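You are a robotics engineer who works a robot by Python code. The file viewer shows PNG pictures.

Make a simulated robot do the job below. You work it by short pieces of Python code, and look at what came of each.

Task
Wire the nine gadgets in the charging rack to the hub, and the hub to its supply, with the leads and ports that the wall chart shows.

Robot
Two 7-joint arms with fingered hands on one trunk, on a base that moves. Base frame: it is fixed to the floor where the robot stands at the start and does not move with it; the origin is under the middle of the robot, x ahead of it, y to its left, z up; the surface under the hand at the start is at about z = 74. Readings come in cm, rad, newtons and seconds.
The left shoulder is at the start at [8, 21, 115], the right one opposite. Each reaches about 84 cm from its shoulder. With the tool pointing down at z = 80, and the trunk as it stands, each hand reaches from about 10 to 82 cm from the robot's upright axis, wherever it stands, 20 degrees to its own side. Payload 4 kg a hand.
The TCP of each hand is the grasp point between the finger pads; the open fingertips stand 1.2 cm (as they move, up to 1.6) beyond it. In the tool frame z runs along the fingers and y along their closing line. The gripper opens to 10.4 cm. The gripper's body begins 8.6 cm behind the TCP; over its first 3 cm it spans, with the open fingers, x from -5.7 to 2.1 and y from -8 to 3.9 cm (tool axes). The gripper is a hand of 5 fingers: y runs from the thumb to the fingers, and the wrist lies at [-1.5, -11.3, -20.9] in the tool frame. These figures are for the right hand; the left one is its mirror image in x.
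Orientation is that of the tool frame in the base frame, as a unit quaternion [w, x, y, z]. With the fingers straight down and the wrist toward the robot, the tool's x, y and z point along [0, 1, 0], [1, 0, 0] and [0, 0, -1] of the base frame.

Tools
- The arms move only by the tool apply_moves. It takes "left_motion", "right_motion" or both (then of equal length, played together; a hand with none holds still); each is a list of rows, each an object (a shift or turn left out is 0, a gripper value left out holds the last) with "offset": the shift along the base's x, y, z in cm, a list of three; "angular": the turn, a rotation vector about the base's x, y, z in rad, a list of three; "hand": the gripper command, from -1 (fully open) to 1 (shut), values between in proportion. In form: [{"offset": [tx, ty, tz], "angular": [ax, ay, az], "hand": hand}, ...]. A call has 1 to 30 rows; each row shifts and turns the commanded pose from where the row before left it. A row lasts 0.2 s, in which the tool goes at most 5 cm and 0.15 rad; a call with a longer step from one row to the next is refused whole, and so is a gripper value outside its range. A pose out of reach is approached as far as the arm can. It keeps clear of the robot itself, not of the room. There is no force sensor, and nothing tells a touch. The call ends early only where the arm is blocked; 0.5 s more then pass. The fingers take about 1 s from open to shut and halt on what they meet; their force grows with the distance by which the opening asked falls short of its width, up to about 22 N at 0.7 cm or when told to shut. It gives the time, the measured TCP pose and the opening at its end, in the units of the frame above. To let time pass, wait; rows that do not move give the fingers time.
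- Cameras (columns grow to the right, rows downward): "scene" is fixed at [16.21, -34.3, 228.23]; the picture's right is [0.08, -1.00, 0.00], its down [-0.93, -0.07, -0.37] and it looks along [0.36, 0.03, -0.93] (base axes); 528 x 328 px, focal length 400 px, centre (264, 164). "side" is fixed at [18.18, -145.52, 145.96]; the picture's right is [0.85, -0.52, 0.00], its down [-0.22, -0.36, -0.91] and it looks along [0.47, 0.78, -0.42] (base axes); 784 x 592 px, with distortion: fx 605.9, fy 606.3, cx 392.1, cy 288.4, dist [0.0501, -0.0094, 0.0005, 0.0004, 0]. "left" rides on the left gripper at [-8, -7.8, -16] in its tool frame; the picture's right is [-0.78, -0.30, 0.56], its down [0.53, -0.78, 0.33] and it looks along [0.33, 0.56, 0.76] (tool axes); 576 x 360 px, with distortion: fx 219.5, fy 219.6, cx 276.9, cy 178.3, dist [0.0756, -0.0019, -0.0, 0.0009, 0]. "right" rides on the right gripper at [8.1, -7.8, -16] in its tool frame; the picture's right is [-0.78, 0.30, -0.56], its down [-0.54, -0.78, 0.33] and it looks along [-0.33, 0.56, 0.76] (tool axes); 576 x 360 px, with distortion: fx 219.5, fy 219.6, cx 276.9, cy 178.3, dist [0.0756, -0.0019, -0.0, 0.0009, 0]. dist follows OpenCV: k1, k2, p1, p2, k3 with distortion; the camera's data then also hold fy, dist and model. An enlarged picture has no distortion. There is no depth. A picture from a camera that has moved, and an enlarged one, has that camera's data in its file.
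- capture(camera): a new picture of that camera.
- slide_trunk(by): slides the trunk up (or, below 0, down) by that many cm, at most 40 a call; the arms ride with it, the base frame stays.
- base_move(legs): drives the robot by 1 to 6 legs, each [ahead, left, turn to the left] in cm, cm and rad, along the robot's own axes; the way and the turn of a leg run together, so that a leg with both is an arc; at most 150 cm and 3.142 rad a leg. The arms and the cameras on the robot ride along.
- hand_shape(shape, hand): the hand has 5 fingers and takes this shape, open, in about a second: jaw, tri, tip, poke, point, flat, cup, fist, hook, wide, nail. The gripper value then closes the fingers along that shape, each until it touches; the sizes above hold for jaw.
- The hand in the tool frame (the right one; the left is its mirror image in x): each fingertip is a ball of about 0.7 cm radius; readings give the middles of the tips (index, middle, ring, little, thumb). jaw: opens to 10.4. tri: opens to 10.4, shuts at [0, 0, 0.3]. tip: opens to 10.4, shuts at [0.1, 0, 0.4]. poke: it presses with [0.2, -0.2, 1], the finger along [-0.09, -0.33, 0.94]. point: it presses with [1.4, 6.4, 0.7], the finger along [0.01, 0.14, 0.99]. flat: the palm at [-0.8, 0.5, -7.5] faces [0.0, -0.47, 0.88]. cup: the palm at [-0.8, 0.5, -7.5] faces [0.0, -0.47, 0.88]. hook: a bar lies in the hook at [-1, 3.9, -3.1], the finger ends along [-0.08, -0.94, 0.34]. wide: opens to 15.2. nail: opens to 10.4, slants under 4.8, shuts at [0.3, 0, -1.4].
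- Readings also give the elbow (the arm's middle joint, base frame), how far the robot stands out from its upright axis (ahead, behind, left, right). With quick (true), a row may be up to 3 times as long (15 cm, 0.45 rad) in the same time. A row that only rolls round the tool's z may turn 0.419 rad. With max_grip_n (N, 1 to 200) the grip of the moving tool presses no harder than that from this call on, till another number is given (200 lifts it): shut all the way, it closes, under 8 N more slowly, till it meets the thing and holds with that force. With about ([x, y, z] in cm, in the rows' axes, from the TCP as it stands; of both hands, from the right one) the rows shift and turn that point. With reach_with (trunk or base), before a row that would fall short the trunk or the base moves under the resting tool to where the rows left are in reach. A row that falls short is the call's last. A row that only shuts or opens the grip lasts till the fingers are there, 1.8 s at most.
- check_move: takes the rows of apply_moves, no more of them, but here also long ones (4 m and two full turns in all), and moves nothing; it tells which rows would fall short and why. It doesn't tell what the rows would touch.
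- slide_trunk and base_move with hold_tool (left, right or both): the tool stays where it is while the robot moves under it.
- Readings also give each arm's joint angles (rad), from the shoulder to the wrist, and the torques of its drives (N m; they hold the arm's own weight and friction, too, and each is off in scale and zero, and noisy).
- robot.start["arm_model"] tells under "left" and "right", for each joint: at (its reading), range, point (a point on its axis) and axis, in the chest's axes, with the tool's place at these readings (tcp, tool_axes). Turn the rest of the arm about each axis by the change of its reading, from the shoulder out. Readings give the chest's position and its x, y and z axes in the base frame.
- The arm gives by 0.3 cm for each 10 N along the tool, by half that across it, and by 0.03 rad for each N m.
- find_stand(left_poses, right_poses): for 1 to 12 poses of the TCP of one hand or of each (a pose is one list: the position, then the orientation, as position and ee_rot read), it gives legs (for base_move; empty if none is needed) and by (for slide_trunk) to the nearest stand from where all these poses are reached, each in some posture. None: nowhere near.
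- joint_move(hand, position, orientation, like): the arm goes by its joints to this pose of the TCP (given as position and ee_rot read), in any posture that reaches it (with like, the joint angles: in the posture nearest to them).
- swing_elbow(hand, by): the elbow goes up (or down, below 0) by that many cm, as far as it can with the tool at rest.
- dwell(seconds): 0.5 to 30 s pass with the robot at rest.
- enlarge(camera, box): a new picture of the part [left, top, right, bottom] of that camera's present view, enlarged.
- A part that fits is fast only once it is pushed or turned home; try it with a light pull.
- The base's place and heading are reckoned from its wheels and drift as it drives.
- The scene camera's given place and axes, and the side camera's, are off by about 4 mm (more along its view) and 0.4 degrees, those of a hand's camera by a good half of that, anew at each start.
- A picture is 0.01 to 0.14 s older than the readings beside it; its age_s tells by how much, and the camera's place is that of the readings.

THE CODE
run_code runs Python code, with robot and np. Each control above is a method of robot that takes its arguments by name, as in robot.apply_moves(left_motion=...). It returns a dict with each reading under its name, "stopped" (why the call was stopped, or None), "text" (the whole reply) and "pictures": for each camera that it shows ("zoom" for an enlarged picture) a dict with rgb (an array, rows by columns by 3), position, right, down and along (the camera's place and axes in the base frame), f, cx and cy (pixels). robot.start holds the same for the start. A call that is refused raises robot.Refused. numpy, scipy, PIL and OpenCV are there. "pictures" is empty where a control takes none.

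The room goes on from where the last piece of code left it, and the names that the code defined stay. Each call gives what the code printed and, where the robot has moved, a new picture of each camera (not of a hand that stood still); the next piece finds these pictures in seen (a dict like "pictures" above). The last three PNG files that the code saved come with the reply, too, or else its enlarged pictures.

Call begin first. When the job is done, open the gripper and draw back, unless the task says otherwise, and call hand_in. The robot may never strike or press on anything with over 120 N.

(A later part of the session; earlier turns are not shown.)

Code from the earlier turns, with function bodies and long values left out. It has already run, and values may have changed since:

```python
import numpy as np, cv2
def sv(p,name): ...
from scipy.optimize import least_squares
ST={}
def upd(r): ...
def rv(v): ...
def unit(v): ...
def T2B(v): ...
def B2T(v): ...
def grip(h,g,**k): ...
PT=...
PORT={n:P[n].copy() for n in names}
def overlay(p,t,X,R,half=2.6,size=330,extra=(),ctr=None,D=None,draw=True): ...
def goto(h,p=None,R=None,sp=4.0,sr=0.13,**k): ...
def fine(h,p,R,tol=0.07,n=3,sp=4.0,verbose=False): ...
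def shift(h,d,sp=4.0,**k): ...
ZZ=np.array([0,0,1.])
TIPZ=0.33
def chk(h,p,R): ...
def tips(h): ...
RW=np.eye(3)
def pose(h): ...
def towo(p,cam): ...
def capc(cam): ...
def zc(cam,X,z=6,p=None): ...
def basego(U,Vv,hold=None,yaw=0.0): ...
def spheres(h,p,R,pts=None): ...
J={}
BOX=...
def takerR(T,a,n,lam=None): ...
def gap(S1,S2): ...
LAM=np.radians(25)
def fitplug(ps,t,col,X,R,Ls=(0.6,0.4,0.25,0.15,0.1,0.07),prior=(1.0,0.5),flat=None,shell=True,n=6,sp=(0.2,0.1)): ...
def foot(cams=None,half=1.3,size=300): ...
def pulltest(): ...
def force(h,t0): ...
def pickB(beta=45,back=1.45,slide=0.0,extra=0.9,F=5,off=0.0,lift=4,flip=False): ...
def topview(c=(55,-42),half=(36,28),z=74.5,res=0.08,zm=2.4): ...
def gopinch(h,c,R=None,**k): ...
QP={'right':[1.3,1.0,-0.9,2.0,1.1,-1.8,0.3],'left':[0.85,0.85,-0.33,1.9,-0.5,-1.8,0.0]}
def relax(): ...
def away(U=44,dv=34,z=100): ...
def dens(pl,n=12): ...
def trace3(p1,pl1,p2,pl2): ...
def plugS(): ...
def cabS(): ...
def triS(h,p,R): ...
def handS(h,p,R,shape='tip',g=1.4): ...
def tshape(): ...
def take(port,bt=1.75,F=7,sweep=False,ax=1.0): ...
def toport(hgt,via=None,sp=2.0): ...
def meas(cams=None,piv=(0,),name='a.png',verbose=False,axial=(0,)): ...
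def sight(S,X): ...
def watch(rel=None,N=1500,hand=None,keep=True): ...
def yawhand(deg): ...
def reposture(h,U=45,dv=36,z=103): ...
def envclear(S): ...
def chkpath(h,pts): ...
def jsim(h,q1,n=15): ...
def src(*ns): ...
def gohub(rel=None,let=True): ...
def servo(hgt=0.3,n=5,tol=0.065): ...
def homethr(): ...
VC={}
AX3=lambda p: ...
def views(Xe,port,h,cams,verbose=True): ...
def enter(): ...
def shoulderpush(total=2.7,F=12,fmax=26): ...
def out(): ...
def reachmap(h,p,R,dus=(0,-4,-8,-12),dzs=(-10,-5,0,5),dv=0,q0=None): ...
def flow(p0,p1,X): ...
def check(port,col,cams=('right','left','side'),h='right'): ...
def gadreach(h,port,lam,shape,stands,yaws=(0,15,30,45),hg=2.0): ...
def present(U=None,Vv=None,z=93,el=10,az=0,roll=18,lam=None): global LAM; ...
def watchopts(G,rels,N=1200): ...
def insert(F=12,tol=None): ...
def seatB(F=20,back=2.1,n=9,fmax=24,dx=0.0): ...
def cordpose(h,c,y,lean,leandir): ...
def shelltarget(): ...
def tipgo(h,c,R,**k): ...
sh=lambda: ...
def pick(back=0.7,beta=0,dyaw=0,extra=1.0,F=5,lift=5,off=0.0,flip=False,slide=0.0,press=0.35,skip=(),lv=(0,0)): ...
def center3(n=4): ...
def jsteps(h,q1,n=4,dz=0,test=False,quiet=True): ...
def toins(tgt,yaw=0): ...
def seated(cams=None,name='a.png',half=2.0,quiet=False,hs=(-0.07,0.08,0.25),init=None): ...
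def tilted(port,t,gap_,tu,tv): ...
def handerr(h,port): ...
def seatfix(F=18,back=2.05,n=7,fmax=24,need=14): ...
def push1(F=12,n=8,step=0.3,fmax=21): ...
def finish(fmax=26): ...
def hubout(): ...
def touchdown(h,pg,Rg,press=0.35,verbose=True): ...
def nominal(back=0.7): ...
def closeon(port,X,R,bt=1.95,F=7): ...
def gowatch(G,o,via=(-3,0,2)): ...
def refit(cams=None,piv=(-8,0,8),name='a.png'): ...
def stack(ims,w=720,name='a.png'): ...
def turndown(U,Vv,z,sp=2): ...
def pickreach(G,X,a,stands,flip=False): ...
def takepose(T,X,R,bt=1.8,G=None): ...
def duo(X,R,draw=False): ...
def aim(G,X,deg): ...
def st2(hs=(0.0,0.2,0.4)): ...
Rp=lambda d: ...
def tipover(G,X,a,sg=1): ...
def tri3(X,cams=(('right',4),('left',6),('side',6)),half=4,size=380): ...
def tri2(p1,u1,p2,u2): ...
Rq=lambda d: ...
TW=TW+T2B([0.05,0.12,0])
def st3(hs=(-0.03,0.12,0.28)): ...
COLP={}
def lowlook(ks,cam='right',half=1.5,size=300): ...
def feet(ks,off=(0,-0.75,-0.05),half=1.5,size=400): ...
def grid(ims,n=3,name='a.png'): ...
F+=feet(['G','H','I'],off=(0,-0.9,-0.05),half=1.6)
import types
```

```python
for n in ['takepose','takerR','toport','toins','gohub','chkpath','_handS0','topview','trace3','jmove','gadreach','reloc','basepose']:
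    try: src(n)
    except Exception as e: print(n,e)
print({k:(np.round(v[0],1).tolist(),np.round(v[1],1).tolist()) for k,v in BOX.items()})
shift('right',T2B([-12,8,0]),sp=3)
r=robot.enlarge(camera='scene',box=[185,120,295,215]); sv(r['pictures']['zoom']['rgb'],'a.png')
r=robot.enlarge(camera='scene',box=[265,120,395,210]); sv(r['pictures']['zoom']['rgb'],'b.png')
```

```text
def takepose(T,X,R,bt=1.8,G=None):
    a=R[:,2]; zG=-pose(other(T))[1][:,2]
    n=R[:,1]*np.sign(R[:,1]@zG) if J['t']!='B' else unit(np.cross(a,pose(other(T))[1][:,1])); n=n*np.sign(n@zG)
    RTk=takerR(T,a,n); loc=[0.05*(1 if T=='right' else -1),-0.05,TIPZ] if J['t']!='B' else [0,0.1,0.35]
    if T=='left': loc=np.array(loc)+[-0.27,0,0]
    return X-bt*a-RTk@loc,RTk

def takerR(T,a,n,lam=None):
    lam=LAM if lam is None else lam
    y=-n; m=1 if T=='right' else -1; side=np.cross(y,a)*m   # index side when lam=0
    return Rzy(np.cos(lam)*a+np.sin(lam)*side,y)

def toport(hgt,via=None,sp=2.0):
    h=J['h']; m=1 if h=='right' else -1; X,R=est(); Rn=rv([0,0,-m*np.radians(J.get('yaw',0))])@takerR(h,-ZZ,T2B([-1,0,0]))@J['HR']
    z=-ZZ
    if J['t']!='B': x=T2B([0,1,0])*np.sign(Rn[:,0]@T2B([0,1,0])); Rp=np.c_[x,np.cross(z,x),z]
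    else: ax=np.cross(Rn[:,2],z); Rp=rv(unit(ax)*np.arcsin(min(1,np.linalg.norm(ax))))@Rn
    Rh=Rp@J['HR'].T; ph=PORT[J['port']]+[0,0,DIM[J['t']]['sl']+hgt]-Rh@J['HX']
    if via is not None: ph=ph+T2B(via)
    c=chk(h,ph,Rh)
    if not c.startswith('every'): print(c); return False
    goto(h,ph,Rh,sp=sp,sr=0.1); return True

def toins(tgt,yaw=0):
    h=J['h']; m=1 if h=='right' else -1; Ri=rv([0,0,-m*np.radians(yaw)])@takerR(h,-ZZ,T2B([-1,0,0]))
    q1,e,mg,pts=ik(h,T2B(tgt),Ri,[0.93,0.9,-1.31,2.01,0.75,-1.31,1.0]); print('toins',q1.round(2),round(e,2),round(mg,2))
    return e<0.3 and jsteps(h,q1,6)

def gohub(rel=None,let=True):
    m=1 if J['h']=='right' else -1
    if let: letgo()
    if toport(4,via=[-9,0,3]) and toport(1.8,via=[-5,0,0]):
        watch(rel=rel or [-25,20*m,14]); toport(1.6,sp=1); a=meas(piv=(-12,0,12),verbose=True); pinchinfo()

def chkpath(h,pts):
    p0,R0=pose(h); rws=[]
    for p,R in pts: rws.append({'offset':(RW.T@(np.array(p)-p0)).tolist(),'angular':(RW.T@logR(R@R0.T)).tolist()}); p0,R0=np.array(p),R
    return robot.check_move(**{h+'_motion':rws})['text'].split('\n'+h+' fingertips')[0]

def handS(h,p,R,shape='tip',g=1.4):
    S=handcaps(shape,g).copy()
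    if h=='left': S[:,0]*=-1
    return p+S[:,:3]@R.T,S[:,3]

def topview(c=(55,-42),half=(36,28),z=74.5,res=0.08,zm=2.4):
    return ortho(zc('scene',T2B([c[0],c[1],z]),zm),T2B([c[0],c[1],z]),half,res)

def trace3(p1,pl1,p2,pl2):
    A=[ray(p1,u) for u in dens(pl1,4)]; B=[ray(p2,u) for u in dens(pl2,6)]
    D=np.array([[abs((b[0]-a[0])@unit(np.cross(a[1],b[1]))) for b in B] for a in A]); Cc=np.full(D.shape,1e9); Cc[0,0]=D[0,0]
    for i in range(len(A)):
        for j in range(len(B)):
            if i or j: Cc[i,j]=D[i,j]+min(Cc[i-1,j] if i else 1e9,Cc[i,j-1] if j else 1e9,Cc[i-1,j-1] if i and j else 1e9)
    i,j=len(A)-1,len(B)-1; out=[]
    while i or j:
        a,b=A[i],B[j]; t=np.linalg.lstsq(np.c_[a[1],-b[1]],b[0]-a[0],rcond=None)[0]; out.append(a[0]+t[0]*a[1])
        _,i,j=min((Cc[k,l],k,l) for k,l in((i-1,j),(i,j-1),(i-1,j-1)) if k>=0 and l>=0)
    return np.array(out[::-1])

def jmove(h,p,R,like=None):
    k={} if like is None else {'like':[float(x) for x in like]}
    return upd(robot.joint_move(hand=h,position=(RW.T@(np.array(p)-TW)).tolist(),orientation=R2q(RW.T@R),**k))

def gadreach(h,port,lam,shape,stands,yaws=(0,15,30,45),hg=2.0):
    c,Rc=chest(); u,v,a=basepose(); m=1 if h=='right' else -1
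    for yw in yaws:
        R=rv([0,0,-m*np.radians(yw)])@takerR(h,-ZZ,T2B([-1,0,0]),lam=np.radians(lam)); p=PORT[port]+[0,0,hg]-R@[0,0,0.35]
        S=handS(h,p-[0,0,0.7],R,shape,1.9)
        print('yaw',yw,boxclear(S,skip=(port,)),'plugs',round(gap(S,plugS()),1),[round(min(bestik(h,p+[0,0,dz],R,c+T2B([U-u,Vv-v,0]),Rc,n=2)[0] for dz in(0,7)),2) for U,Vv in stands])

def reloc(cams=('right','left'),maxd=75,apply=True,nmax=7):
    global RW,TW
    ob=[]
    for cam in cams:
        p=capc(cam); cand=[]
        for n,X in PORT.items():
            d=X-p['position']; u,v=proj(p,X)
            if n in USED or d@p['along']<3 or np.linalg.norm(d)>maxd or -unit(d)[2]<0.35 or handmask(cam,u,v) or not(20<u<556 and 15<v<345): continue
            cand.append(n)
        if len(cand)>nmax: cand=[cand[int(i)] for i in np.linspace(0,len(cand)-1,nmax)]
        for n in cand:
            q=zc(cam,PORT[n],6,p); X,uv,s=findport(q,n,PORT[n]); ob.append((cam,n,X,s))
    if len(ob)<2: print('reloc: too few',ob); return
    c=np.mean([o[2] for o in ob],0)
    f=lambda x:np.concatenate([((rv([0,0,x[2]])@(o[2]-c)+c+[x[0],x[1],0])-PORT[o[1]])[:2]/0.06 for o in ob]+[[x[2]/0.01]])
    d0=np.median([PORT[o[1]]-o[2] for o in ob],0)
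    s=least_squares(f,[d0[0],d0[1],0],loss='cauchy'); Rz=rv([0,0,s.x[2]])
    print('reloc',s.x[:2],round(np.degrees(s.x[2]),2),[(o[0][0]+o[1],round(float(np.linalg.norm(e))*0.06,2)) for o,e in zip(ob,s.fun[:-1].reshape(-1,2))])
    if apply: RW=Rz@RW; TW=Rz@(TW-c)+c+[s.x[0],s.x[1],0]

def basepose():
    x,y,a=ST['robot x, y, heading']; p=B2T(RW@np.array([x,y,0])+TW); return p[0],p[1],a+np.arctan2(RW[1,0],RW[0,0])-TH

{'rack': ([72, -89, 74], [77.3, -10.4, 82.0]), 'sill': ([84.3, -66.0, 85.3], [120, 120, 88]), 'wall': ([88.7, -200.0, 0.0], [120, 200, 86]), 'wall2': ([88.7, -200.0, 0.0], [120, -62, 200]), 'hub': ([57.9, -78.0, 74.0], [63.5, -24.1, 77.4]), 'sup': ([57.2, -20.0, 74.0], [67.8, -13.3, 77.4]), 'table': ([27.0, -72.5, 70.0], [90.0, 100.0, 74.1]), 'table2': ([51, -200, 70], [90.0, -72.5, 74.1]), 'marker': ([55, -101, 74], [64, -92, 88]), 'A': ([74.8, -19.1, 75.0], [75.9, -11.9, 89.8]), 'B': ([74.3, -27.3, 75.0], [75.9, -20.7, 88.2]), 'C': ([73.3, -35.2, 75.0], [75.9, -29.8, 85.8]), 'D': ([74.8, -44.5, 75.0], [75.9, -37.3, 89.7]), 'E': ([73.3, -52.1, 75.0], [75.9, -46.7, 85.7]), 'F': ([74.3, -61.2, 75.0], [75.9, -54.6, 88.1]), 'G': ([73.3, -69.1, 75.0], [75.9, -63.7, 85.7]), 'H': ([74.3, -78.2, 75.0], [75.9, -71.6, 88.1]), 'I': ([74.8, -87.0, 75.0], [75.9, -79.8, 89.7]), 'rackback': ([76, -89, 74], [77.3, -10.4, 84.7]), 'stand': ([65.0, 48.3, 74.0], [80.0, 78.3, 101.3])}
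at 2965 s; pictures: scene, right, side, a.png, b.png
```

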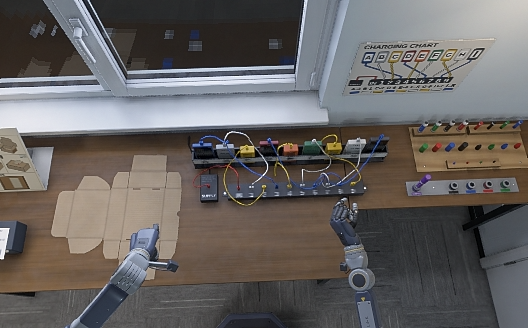

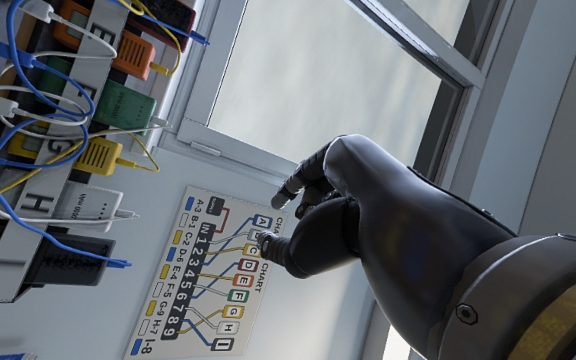

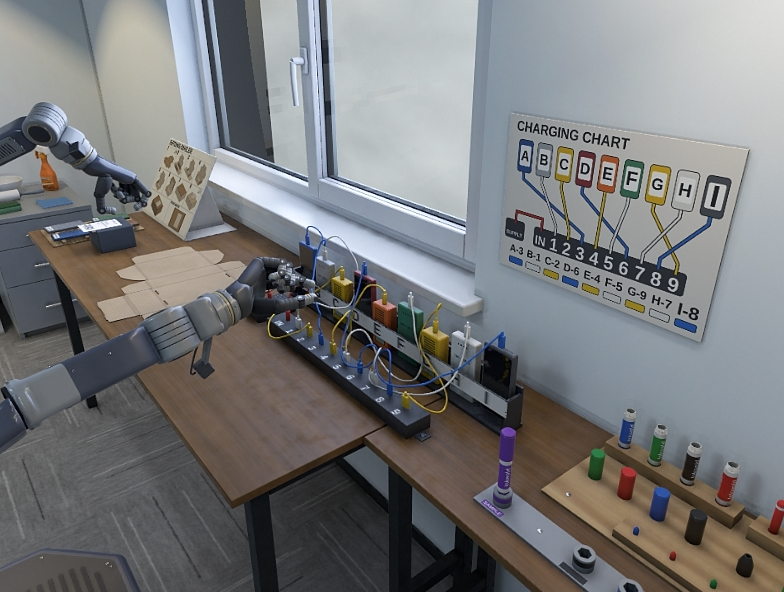

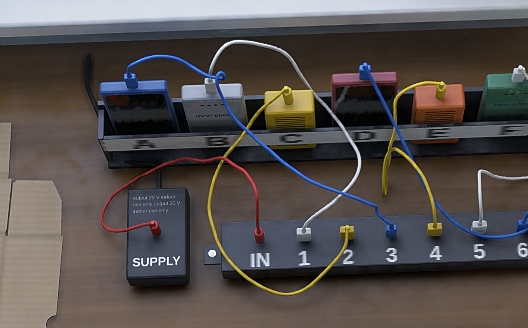

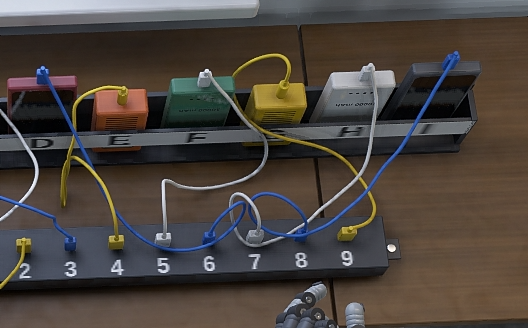

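```python
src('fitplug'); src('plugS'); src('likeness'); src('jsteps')
print(np.degrees(LAM), QP)
for hh in ('right','left'):
    Ri=takerR(hh,-ZZ,T2B([-1,0,0])); print(hh,[B2T(Ri[:,i]).round(2).tolist() for i in range(3)])
lam=np.degrees(LAM)
for port,hh,stands in (('4','right',[(-7.5,-30),(0,-30),(0,-40),(0,-20)]),('1','right',[(-7.5,-30),(0,-30),(0,-20),(-5,-10)]),('G','right',[(0,-30),(1,-45),(1,-55),(1,-68)]),('4','left',[(0,-55),(0,-68),(0,-75)]),('1','left',[(0,-45),(0,-55),(0,-68)])):
    print(port,hh,stands); gadreach(hh,port,lam,'tip',stands,yaws=(0,15),hg=2.7)
```

```text
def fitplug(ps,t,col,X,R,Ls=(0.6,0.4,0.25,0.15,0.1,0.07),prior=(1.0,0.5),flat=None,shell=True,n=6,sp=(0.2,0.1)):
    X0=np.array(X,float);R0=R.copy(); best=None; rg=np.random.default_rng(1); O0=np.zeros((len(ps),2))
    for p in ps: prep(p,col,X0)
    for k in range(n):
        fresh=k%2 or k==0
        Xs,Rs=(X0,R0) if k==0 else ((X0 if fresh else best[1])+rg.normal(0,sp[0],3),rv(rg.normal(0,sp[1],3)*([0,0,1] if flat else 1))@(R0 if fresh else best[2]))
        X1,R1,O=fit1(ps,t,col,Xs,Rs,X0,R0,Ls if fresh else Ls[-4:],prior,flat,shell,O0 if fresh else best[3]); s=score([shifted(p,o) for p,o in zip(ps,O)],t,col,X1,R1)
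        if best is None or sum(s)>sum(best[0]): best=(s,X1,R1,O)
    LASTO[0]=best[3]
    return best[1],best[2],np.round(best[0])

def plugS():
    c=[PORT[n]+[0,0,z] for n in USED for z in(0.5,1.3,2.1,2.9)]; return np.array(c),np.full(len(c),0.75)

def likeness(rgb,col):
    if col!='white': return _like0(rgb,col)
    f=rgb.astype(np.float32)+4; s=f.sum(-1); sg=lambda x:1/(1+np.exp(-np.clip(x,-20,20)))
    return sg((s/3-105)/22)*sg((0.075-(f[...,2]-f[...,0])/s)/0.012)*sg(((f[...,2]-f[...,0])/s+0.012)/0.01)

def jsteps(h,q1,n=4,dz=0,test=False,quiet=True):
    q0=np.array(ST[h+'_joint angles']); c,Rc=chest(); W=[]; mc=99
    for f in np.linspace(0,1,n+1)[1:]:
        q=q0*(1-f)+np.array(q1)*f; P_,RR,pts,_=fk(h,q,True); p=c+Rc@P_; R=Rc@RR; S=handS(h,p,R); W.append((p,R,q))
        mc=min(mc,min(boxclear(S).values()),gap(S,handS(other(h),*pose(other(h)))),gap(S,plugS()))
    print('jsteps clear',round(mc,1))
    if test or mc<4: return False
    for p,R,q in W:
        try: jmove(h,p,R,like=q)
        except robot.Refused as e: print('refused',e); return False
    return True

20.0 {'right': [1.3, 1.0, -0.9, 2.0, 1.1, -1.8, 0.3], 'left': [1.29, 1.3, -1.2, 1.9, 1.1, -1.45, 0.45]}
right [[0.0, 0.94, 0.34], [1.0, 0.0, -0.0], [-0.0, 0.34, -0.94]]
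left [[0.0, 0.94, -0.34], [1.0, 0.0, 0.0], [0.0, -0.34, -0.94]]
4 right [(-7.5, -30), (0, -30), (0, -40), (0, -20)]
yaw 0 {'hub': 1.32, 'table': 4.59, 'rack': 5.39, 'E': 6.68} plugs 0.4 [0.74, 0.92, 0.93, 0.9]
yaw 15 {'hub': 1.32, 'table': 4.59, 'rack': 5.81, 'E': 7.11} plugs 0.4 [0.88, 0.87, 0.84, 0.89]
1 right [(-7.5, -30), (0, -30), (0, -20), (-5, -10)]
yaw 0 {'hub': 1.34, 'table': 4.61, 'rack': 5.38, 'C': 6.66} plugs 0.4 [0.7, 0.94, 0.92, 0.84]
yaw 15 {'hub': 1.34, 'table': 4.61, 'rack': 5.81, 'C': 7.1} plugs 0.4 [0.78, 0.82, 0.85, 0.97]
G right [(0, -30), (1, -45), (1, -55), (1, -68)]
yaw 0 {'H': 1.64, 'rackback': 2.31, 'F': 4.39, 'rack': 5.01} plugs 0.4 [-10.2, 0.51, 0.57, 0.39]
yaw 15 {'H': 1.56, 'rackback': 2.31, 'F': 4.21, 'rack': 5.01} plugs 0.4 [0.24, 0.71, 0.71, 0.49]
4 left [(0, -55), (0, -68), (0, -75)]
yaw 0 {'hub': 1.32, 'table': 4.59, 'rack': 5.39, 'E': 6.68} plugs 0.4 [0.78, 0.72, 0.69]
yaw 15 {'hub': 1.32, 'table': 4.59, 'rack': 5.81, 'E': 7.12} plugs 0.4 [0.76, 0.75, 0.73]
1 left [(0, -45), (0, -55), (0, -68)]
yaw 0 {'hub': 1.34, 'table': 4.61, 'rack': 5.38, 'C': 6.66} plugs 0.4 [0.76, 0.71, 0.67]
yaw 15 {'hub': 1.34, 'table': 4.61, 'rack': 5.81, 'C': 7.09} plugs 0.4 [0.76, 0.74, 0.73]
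at 2965 s; pictures: none, as the robot has not moved
```

```python
pS=zc('side',T2B([68,-32,84]),4)
r=robot.enlarge(camera='scene',box=[185,120,295,215]); pz=r['pictures']['zoom']
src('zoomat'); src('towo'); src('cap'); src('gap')
print({k:v for k,v in pz.items() if k!='rgb'})
```

```text
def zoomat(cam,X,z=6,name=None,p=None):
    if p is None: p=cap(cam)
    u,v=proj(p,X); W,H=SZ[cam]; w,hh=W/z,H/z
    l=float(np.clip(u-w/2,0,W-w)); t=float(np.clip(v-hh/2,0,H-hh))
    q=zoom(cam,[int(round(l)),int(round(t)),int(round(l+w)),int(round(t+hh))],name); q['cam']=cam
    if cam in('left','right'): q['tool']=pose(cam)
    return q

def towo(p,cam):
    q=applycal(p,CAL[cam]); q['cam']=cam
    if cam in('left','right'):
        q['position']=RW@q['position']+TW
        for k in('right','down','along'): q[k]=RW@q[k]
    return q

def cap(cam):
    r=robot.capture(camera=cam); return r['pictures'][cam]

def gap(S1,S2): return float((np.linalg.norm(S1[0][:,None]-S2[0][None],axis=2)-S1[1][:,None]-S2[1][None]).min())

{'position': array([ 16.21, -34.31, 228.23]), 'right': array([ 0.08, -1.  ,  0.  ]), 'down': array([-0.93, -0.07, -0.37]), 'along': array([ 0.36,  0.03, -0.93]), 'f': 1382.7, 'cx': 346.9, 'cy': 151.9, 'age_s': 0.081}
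at 2965 s; pictures: 8680_zoom.png, 8681_zoom.png
```

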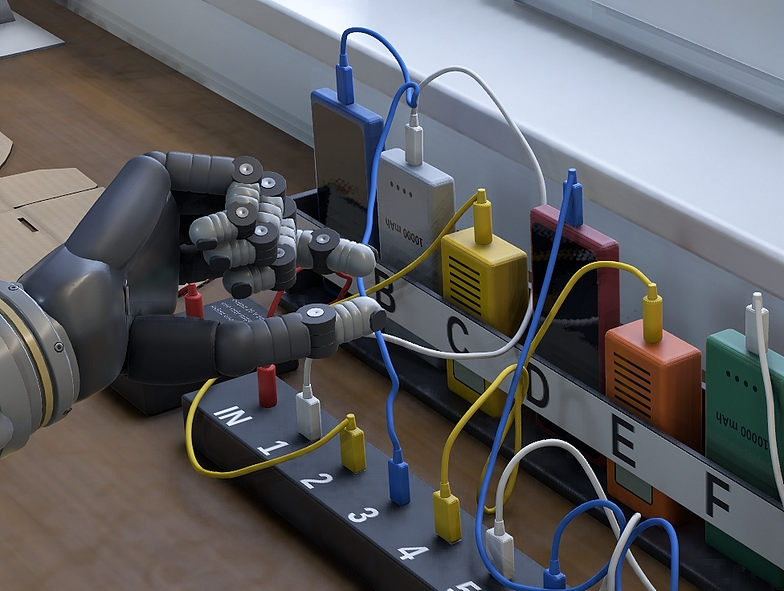

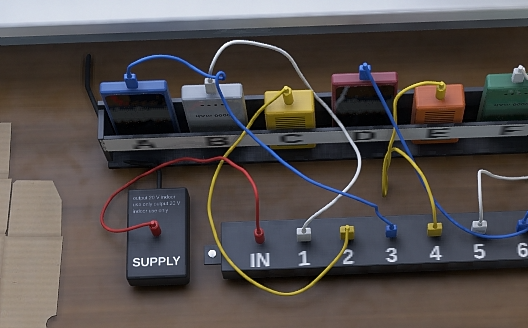

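```python
pz=towo(pz,'scene')
CD={}
CD['w1']=trace3(pS,[(307,392),(307,365),(315,342),(340,333),(380,338),(430,350),(480,355),(515,343),(530,315),(538,260),(543,200),(538,165),(515,125),(485,85),(455,68),(430,77),(417,97),(414,120)],pz,[(305,229),(310,218),(325,205),(345,192),(357,175),(358,160),(345,135),(325,110),(305,85),(280,55),(250,42),(225,45),(213,60),(209,78)])
CD['b3']=trace3(pS,[(398,455),(392,430),(396,385),(385,345),(365,300),(362,270),(372,200),(380,140),(398,97),(412,86)],pz,[(391,226),(380,216),(375,206),(340,194),(300,175),(270,153),(245,125),(222,95),(218,78)])
CD['y4']=trace3(pS,[(445,487),(447,455),(465,415),(495,380),(515,367),(526,380),(520,430),(515,480),(500,510),(483,505),(485,470),(505,410),(530,350),(560,290),(590,265),(630,268),(652,285)],pz,[(434,224),(430,205),(420,178),(405,155),(395,149),(388,160),(388,185),(385,195),(384,185),(387,150),(394,110),(405,88),(425,83),(441,87)])
CD['b6']=trace3(pS,[(572,175),(560,230),(545,290),(520,370),(500,430),(485,480),(479,530),(490,570),(520,590)],pz,[(365,68),(380,100),(400,135),(420,170),(440,205),(460,225),(490,237),(508,236)])
CD['y2']=trace3(pS,[(350,420),(320,443),(280,462),(230,475),(200,470),(188,440),(195,400),(230,360),(280,333),(340,303),(400,275),(440,240),(480,195)],pz,[(347,230),(335,260),(315,283),(290,293),(260,285),(230,262),(212,225),(212,190),(228,155),(250,120),(270,100),(287,90)])
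CD['r']=trace3(pS,[(265,360),(266,325),(280,285),(300,267),(325,266),(345,277)],pz,[(259,230),(258,200),(248,175),(230,162),(205,160),(190,160)])
for k,v in CD.items(): print(k,np.array([B2T(x) for x in v[::max(1,len(v)//14)]]).round(1).tolist())
def cordgap(S,skip=()): return {k:round(gap(S,(v,np.full(len(v),0.18))),1) for k,v in CD.items() if k not in skip}
for port in('4','1'):
  for hh in('right','left'):
    m=1 if hh=='right' else -1
    for yw in(0,):
      for lm in (20,30):
        R=rv([0,0,-m*np.radians(yw)])@takerR(hh,-ZZ,T2B([-1,0,0]),lam=np.radians(lm)); p=PORT[port]+[0,0,2.0]-R@[0,0,0.33]
        print(port,hh,lm,cordgap(handS(hh,p,R,'tip',1.4)),'up3',cordgap(handS(hh,p+[0,0,3],R,'tip',1.9)),'up7',cordgap(handS(hh,p+[0,0,7],R,'tip',1.9)))
```

```text
w1 [[61.1, -33.7, 80.8], [61.4, -34.3, 83.4], [62.4, -35.8, 84.6], [63.7, -37.9, 84.7], [66.0, -39.5, 83.9], [68.3, -40.0, 83.1], [71.2, -38.8, 82.0], [74.6, -36.8, 82.0], [76.9, -34.6, 83.8], [79.4, -31.9, 86.2], [81.3, -28.9, 87.5], [79.3, -28.6, 91.8], [77.5, -26.4, 94.5], [76.5, -24.9, 94.1], [75.4, -24.2, 92.3]]
b3 [[61.3, -43.1, 80.6], [61.4, -42.7, 81.5], [61.8, -42.1, 81.8], [62.2, -41.8, 83.1], [62.3, -41.5, 84.2], [63.5, -39.7, 83.1], [64.4, -37.8, 82.7], [64.7, -36.3, 84.1], [63.9, -36.3, 86.5], [65.1, -34.1, 86.3], [66.2, -32.5, 87.5], [67.4, -30.9, 87.7], [68.5, -29.3, 88.0], [69.7, -28.1, 89.5], [70.8, -26.9, 90.8], [72.1, -25.7, 91.8], [73.1, -25.3, 92.8], [73.8, -25.2, 93.5], [74.5, -25.3, 93.9]]
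y4 [[61.4, -48.1, 80.8], [62.4, -47.8, 83.1], [64.5, -47.1, 84.4], [66.6, -45.9, 84.5], [68.6, -45.0, 83.7], [69.5, -44.1, 82.7], [69.5, -43.6, 80.0], [68.9, -43.6, 76.1], [67.6, -43.3, 74.5], [67.0, -43.1, 76.0], [67.6, -43.0, 77.9], [69.5, -43.2, 82.3], [71.7, -43.9, 86.7], [73.6, -45.0, 89.0], [74.6, -46.5, 89.1], [74.4, -48.1, 89.5], [74.6, -49.5, 89.1]]
b6 [[74.9, -41.2, 92.1], [73.7, -42.0, 90.1], [72.4, -42.9, 88.9], [70.8, -43.8, 86.6], [69.4, -45.1, 86.2], [67.8, -46.1, 84.6], [66.0, -47.1, 82.8], [64.4, -48.2, 81.3], [63.1, -49.4, 80.7], [62.1, -50.5, 80.0], [61.0, -51.7, 79.4], [60.1, -53.4, 79.9], [59.7, -54.5, 79.3], [60.2, -55.3, 78.4], [60.0, -56.3, 78.6]]
y2 [[60.7, -38.2, 80.2], [59.0, -37.4, 78.9], [57.6, -36.2, 78.0], [56.0, -34.6, 77.2], [55.3, -32.6, 76.5], [55.0, -30.5, 76.9], [55.9, -28.4, 77.3], [57.5, -26.2, 77.9], [59.7, -24.3, 77.8], [62.6, -23.0, 78.3], [65.2, -23.1, 78.9], [68.1, -23.9, 79.9], [70.6, -25.3, 81.2], [72.6, -27.1, 82.9], [73.8, -28.8, 84.9], [74.4, -30.3, 86.8], [74.3, -31.6, 88.0]]
r [[61.2, -28.6, 81.0], [61.4, -28.6, 82.1], [61.7, -28.7, 83.3], [62.2, -28.7, 84.5], [62.8, -28.8, 85.3], [63.6, -28.6, 85.6], [64.6, -28.2, 85.5], [65.7, -27.8, 85.1], [66.7, -27.3, 84.4], [67.5, -26.6, 83.8], [67.9, -25.8, 83.4], [68.4, -25.0, 82.9], [68.9, -24.0, 82.5], [69.4, -23.1, 82.0], [69.8, -22.4, 81.6], [70.1, -21.8, 81.3], [70.8, -21.3, 80.8]]
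4 right 20 {'w1': 8.7, 'b3': 4.6, 'y4': 0.8, 'b6': -0.8, 'y2': 9.4, 'r': 19.0} up3 {'w1': 8.3, 'b3': 4.8, 'y4': 0.2, 'b6': 0.8, 'y2': 9.6, 'r': 18.8} up7 {'w1': 8.6, 'b3': 6.3, 'y4': 1.8, 'b6': 3.9, 'y2': 11.1, 'r': 18.6}
4 right 30 {'w1': 9.2, 'b3': 4.6, 'y4': 0.8, 'b6': -0.9, 'y2': 9.4, 'r': 19.0} up3 {'w1': 8.4, 'b3': 4.8, 'y4': 0.2, 'b6': 0.8, 'y2': 9.6, 'r': 18.8} up7 {'w1': 8.6, 'b3': 6.3, 'y4': 1.8, 'b6': 3.9, 'y2': 11.1, 'r': 18.7}
4 left 20 {'w1': 2.0, 'b3': -0.4, 'y4': -0.8, 'b6': -0.7, 'y2': 4.4, 'r': 10.9} up3 {'w1': 3.5, 'b3': 0.8, 'y4': -0.4, 'b6': 0.8, 'y2': 6.2, 'r': 11.7} up7 {'w1': 5.6, 'b3': 4.2, 'y4': 1.9, 'b6': 3.9, 'y2': 9.4, 'r': 13.3}
4 left 30 {'w1': 0.7, 'b3': -0.9, 'y4': -0.3, 'b6': -0.5, 'y2': 3.5, 'r': 9.4} up3 {'w1': 2.1, 'b3': -0.1, 'y4': -0.8, 'b6': 0.8, 'y2': 5.2, 'r': 10.1} up7 {'w1': 4.6, 'b3': 3.2, 'y4': 1.9, 'b6': 4.0, 'y2': 8.4, 'r': 11.7}
1 right 20 {'w1': -0.9, 'b3': -1.0, 'y4': 5.2, 'b6': 6.0, 'y2': 1.5, 'r': 4.3} up3 {'w1': -0.7, 'b3': -0.6, 'y4': 6.4, 'b6': 6.9, 'y2': 4.3, 'r': 4.1} up7 {'w1': 2.1, 'b3': 0.9, 'y4': 8.4, 'b6': 8.6, 'y2': 7.1, 'r': 3.8}
1 right 30 {'w1': -0.5, 'b3': -0.9, 'y4': 4.0, 'b6': 5.1, 'y2': 0.7, 'r': 4.3} up3 {'w1': -0.9, 'b3': -0.8, 'y4': 4.9, 'b6': 5.9, 'y2': 3.5, 'r': 4.1} up7 {'w1': 2.2, 'b3': 0.8, 'y4': 7.3, 'b6': 7.6, 'y2': 7.1, 'r': 3.8}
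1 left 20 {'w1': 0.9, 'b3': 0.6, 'y4': 9.8, 'b6': 12.2, 'y2': 2.9, 'r': -1.0} up3 {'w1': 1.0, 'b3': -0.3, 'y4': 10.3, 'b6': 11.4, 'y2': 4.4, 'r': -0.5} up7 {'w1': 2.0, 'b3': 0.8, 'y4': 11.4, 'b6': 11.2, 'y2': 7.1, 'r': 2.5}
1 left 30 {'w1': 0.9, 'b3': 1.3, 'y4': 9.8, 'b6': 12.7, 'y2': 2.9, 'r': -0.9} up3 {'w1': 1.0, 'b3': 0.3, 'y4': 10.3, 'b6': 11.9, 'y2': 4.4, 'r': -0.9} up7 {'w1': 2.0, 'b3': 0.7, 'y4': 11.4, 'b6': 11.6, 'y2': 7.1, 'r': 1.8}
at 2965 s; pictures: none, as the robot has not moved
```

```python
h='right'
Ri=takerR('right',-ZZ,T2B([-1,0,0]))
pt=T2B([44,-54,101]); print(chk(h,pt,Ri))
goto(h,pt,Ri)
basego(-1,-30)
goto(h,T2B([58,-49,94]),Ri,sp=2.5); robot.dwell(seconds=0.5)
print(ST['right_joint angles'],ST['right_shape'],ST['right_opening'])
x_=T2B([0,1,0]); RE=np.c_[x_,np.cross(-ZZ,x_),-ZZ]
def plugoff(cam,n,p=None,X0=None):
    p=p or capc(cam); X0=PORT[n]+[0,0,-0.03] if X0 is None else X0
    q=zc(cam,X0+[0,0,1.3],4,p); q['free']=0.002; q['floor']=PORT[n][2]-3
    X,R,s=fitplug([q],PT[n],COLP[n],X0,RE,Ls=(0.8,0.5,0.3,0.2,0.12,0.08),prior=(1.0,0.015),shell=False,n=8,sp=(0.35,0.005))
    im=overlay(q,PT[n],X,R,half=2.5,size=240,ctr=X+[0,0,1.3])
    c=X+[0,0,1.3]; d=unit(c-q['position']); c=c+d*((PORT[n][2]+1.27-c[2])/d[2])
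    return c-[0,0,1.27]-PORT[n],s,im
p=capc('right'); ims=[]
for n in ['IN','2','3','4','6']:
    e,s,im=plugoff('right',n,p); print(n,B2T(e).round(2),s); ims.append(im)
sv(np.hstack(ims),'a.png')
```

```text
every row is in reach
base [ -0.72 -30.27  -0.02] None
[0.876, 1.548, -1.772, 1.515, 1.346, -0.67, 0.859] tip 2.31
IN [ 0.37 -0.77  0.  ] [56.]
2 [ 0.23 -0.76  0.  ] [59.]
3 [ 0.19 -0.8   0.  ] [33.]
4 [ 0.15 -0.79  0.  ] [36.]
6 [0. 0. 0.] [0.]
at 2973 s; pictures: scene, right, left, side, a.png
```

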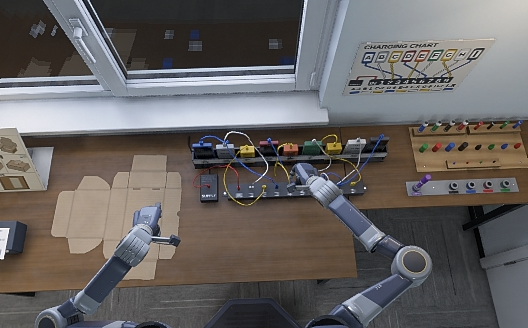

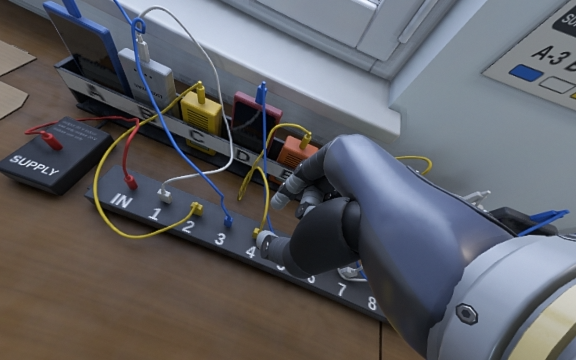

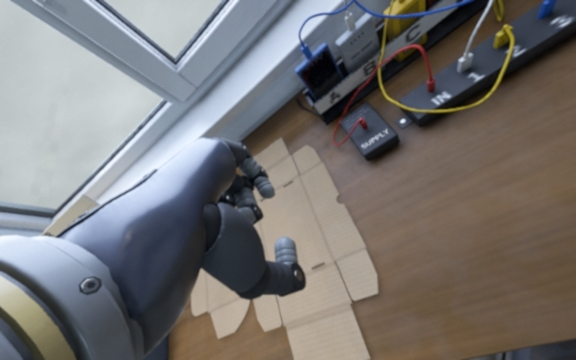

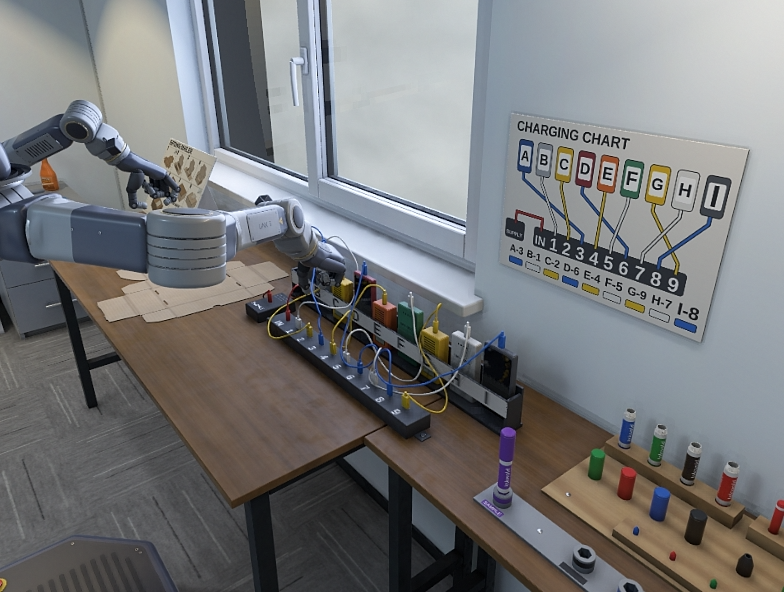

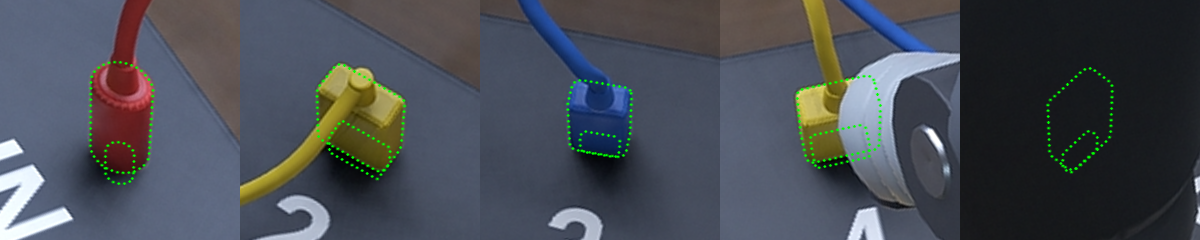

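```python
def reloc2(cam,ns,smin=28,apply=True,rot=True):
    global RW,TW
    robot.dwell(seconds=0.5); p=capc(cam); ob=[]; ims=[]
    for n in ns:
        e,s,im=plugoff(cam,n,p); ims.append(im); print('  ',n,B2T(e).round(2),s)
        if s[0]>smin: ob.append((PORT[n],PORT[n]+e))
    c=np.mean([o[1] for o in ob],0)
    f=lambda x:np.concatenate([((rv([0,0,x[2]])@(o[1]-c)+c+[x[0],x[1],0])-o[0])[:2]/0.06 for o in ob]+[[x[2]/(0.015 if rot else 1e-4)]])
    d0=np.median([o[0]-o[1] for o in ob],0); s=least_squares(f,[d0[0],d0[1],0],loss='cauchy'); Rz=rv([0,0,s.x[2]]); print('reloc2',s.x.round(3))
    if apply: RW=Rz@RW; TW=Rz@(TW-c)+c+[s.x[0],s.x[1],0]
    return np.hstack(ims)
im=reloc2('right',['IN','2','3','4'])
J.update(port='4',t='A',col='yellow',h='right',cams=('right','left','side'),X=PORT['4'].copy(),R=RE.copy()); VC.clear()
opts=watchopts('left',[[-24,14,8],[-22,20,9],[-26,8,8],[-18,24,10]])
```

```text
IN [ 0.37 -0.77  0.  ] [56.]
   2 [ 0.23 -0.77  0.  ] [59.]
   3 [ 0.19 -0.81  0.  ] [36.]
   4 [ 0.15 -0.79  0.  ] [37.]
reloc2 [-0.33  0.75  0.01]
[-24, 14, 8] 23 sight 20.7 tcp [ 54.93 -33.61  95.13] [ 0.46  0.73 -1.8   1.54 -1.18 -0.94  0.72] clear 4.6
[-22, 20, 9] 25 sight 21.2 tcp [ 54.3  -34.53  96.42] [ 0.73  0.79 -1.83  1.58 -1.73 -0.42  1.33] clear 5.9
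[-26, 8, 8] 25 sight 20.9 tcp [ 50.44 -34.85  94.46] [ 0.11  0.58 -1.6   1.43 -1.22 -1.36  0.65] clear 4.9
[-18, 24, 10] 25 sight 99 tcp [ 60.12 -29.03  95.38] [ 0.58  0.38 -0.98  1.35 -0.73  0.48  0.16] clear 3.4
at 2973 s; pictures: scene, side, 8697_zoom.png, 8698_zoom.png, 8699_zoom.png
```

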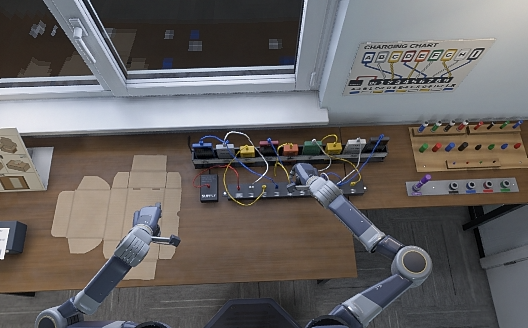

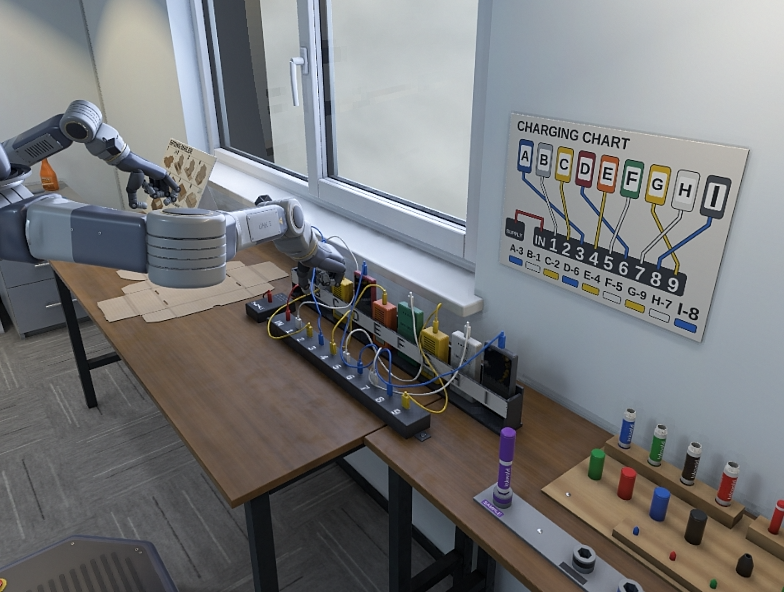

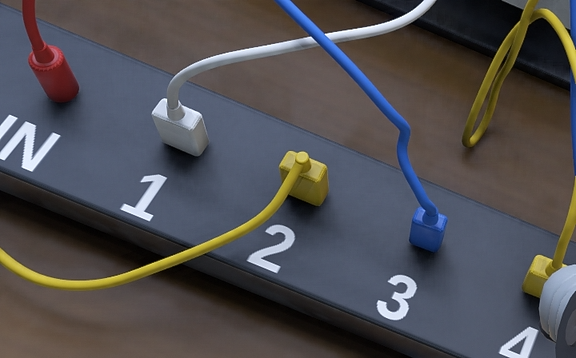

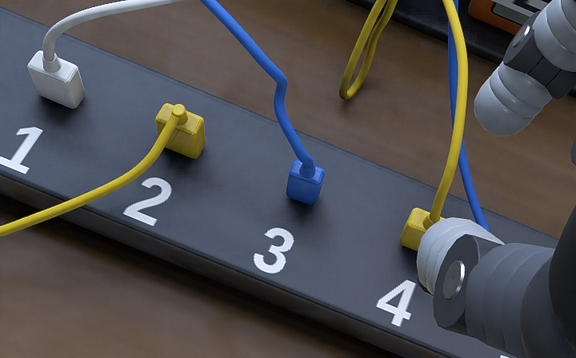

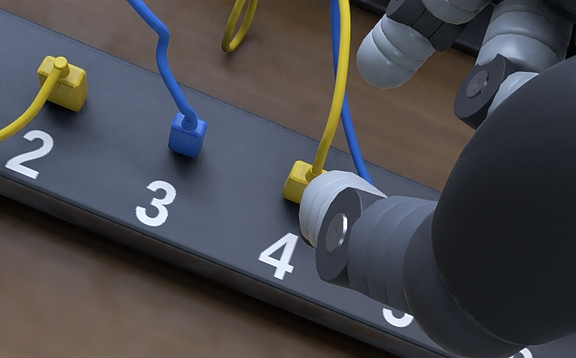

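```python
loc=np.array([0.05,-0.05,TIPZ]); pT=PORT['4']+[0,0,2.0]-Ri@loc
o=opts[1]
print('gap',min(np.linalg.norm(a-b)-r1-r2 for a,r1 in spheres('left',o[1],o[2]) for b,r2 in spheres('right',pT,Ri)))
ok=gowatch('left',o,via=(-4,2,2))
print(ST['right_fingertips'])
fine('right',pT+T2B([-0.3,-0.8,8]),Ri,sp=1.5); fine('right',pT+T2B([-0.3,-0.8,3.6]),Ri,sp=1.0)
robot.dwell(seconds=0.5)
def three(X,half=4,cams=('right','left','side'),size=380): return np.hstack([overlay(zc(c,X,4 if c in('right','left') else 6),J['t'],PORT[J['port']],RE,half=half,size=size,ctr=X,draw=True,extra=tips(J['h'])) for c in cams])
sv(three(PORT['4']+[0,0,3]),'a.png')
```

```text
gap 6.131908793365904
every row is in reach
cam [-22.99  21.06  10.39] [0.716, 0.874, -1.906, 1.599, -1.606, -0.511, 1.286]
[[0.01, 1.82, 0.34], [-0.8, -0.45, -4.75], [-2.52, -0.64, -5.55], [-3.72, -0.68, -6.25], [-0.02, -1.9, 0.3]]
at 2985 s; pictures: scene, right, left, side, a.png
```

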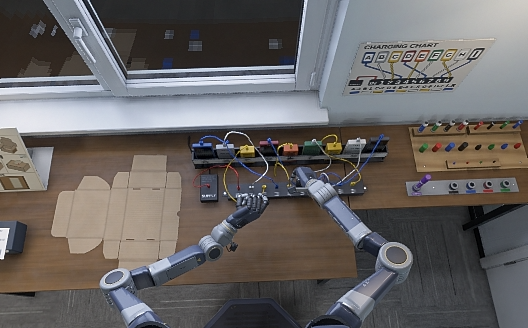

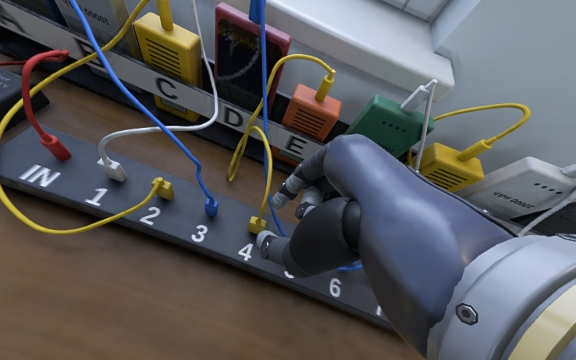

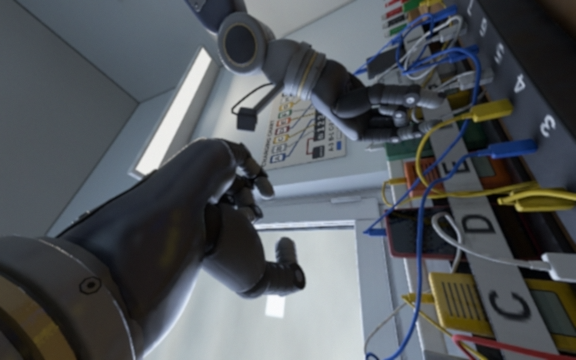

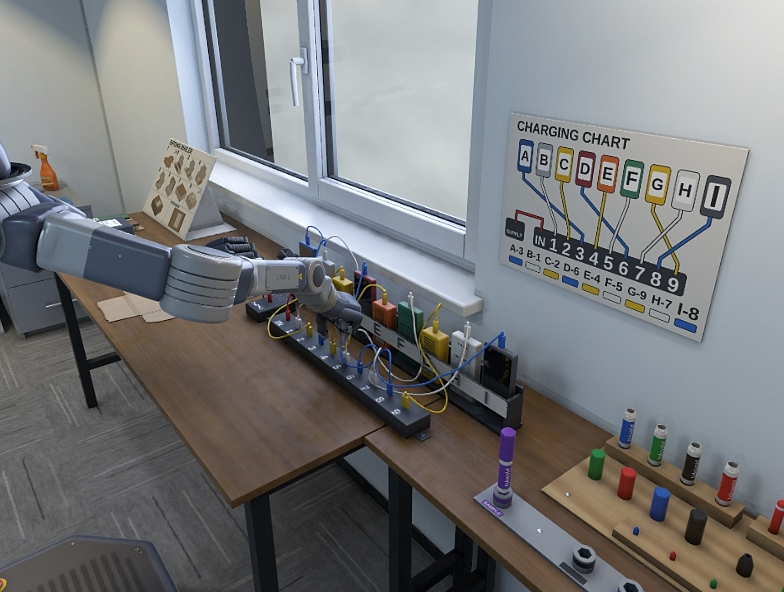

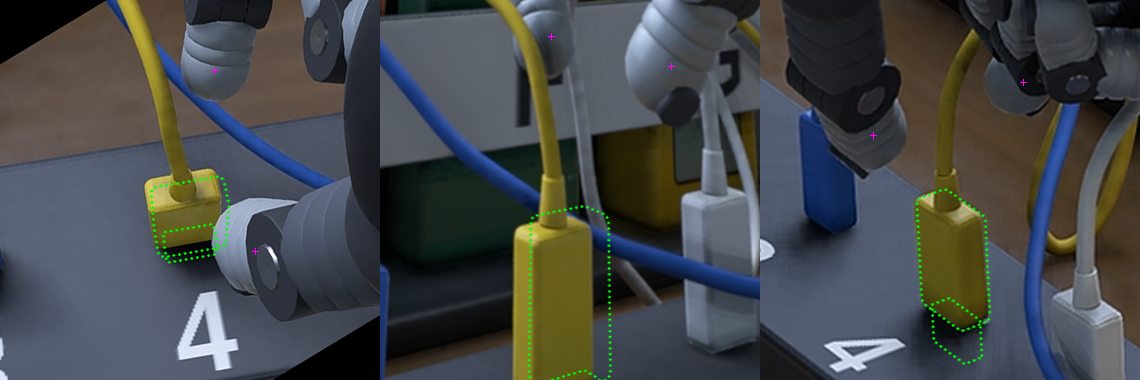

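```python
im=reloc2('right',['3','4'],rot=False)
grip('right',0.70); print(ST['right_fingertips'][0],ST['right_fingertips'][4])
fine('right',pT+T2B([-0.1,-0.5,2.2]),Ri,sp=0.7)
fine('right',pT+T2B([-0.1,-0.1,1.0]),Ri,sp=0.5)
robot.dwell(seconds=0.5)
e,s,im=plugoff('right','3'); print(B2T(e).round(2),s)
sv(three(PORT['4']+[0,0,2.2],half=3),'a.png')
```

```text
3 [0.21 0.05 0.  ] [42.]
   4 [0.2  0.08 0.  ] [61.]
reloc2 [-0.2  -0.09  0.  ]
[0.15, 1.28, 0.35] [0.03, -1.4, 0.32]
[-0.12  0.11  0.  ] [45.]
at 2992 s; pictures: scene, right, side, a.png
```

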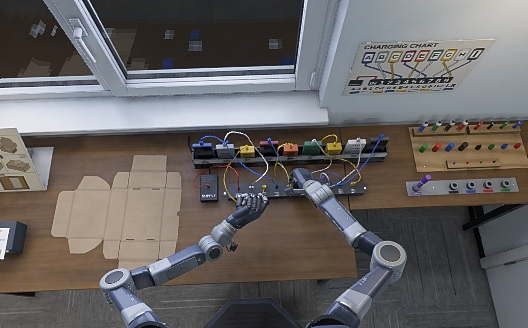

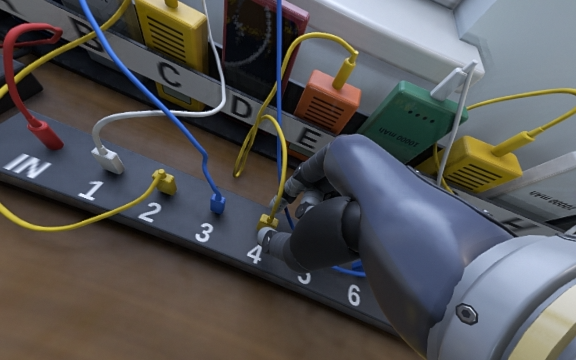

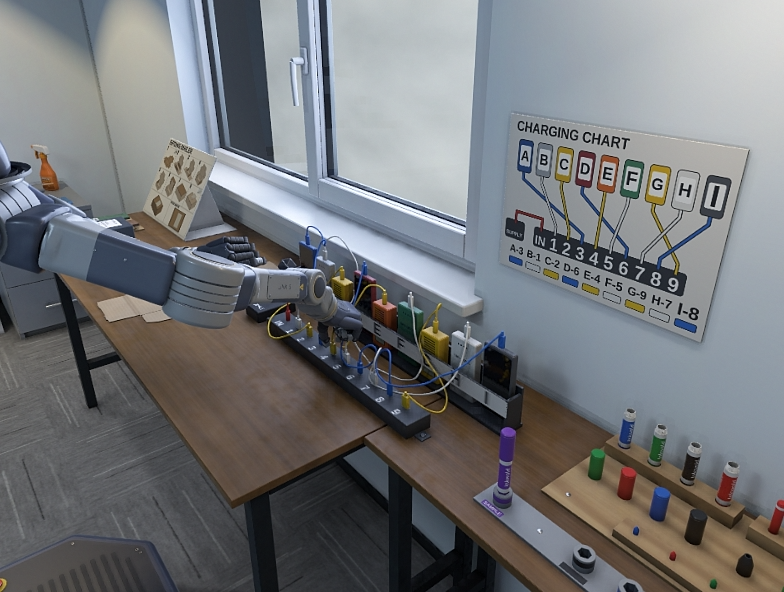

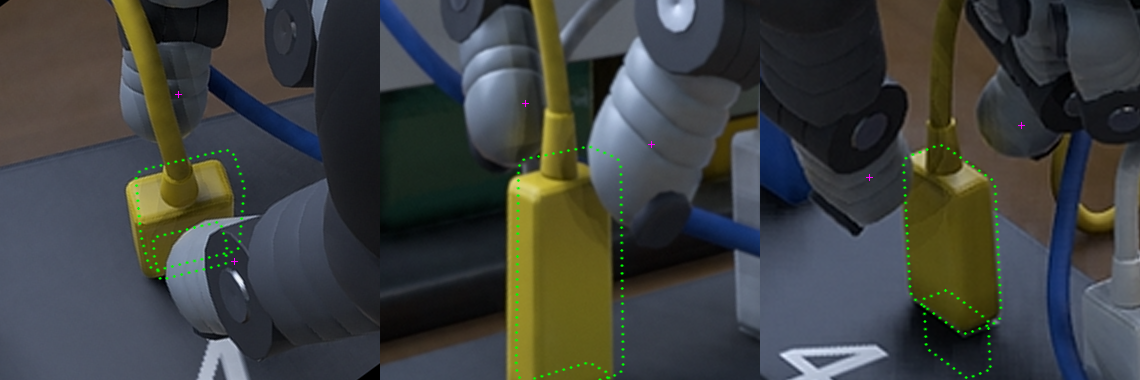

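```python
fine('right',pT+T2B([-0.1,0.0,0.0]),Ri,sp=0.35)
robot.dwell(seconds=0.5); upd(robot.dwell(seconds=0.5))
J['t0']=np.array(ST['right_joint torques']); print(ST['right_fingertips'][0],ST['right_fingertips'][4])
def footL(k,cam='left',off=(0,0,0),half=1.3,size=380):
    ctr=PORT[k]+T2B(list(off))+[0,0,0.2]; q=zc(cam,ctr,6); im=overlay(q,PT[k],PORT[k],RE,half=half,size=size,ctr=ctr,draw=False); return np.clip((im/255.)**0.7*255*1.15,0,255).astype(np.uint8)
f0=np.hstack([footL('4',c) for c in('right','left','side')])
grip('right',1.0,max_grip_n=6); print(ST['right_fingertips'][0],ST['right_fingertips'][4],force('right',J['t0']))
sv(np.vstack([three(PORT['4']+[0,0,1.6],half=2.5),f0,np.hstack([footL('4',c) for c in('right','left','side')])]),'a.png')
```

```text
[-0.01, 1.32, 0.37] [0.0, -1.56, 0.26]
[0.09, 0.95, 0.4] [-0.02, -0.89, 0.34] [ 1.9  0.5 -1.4]
at 2997 s; pictures: scene, right, side, a.png
```

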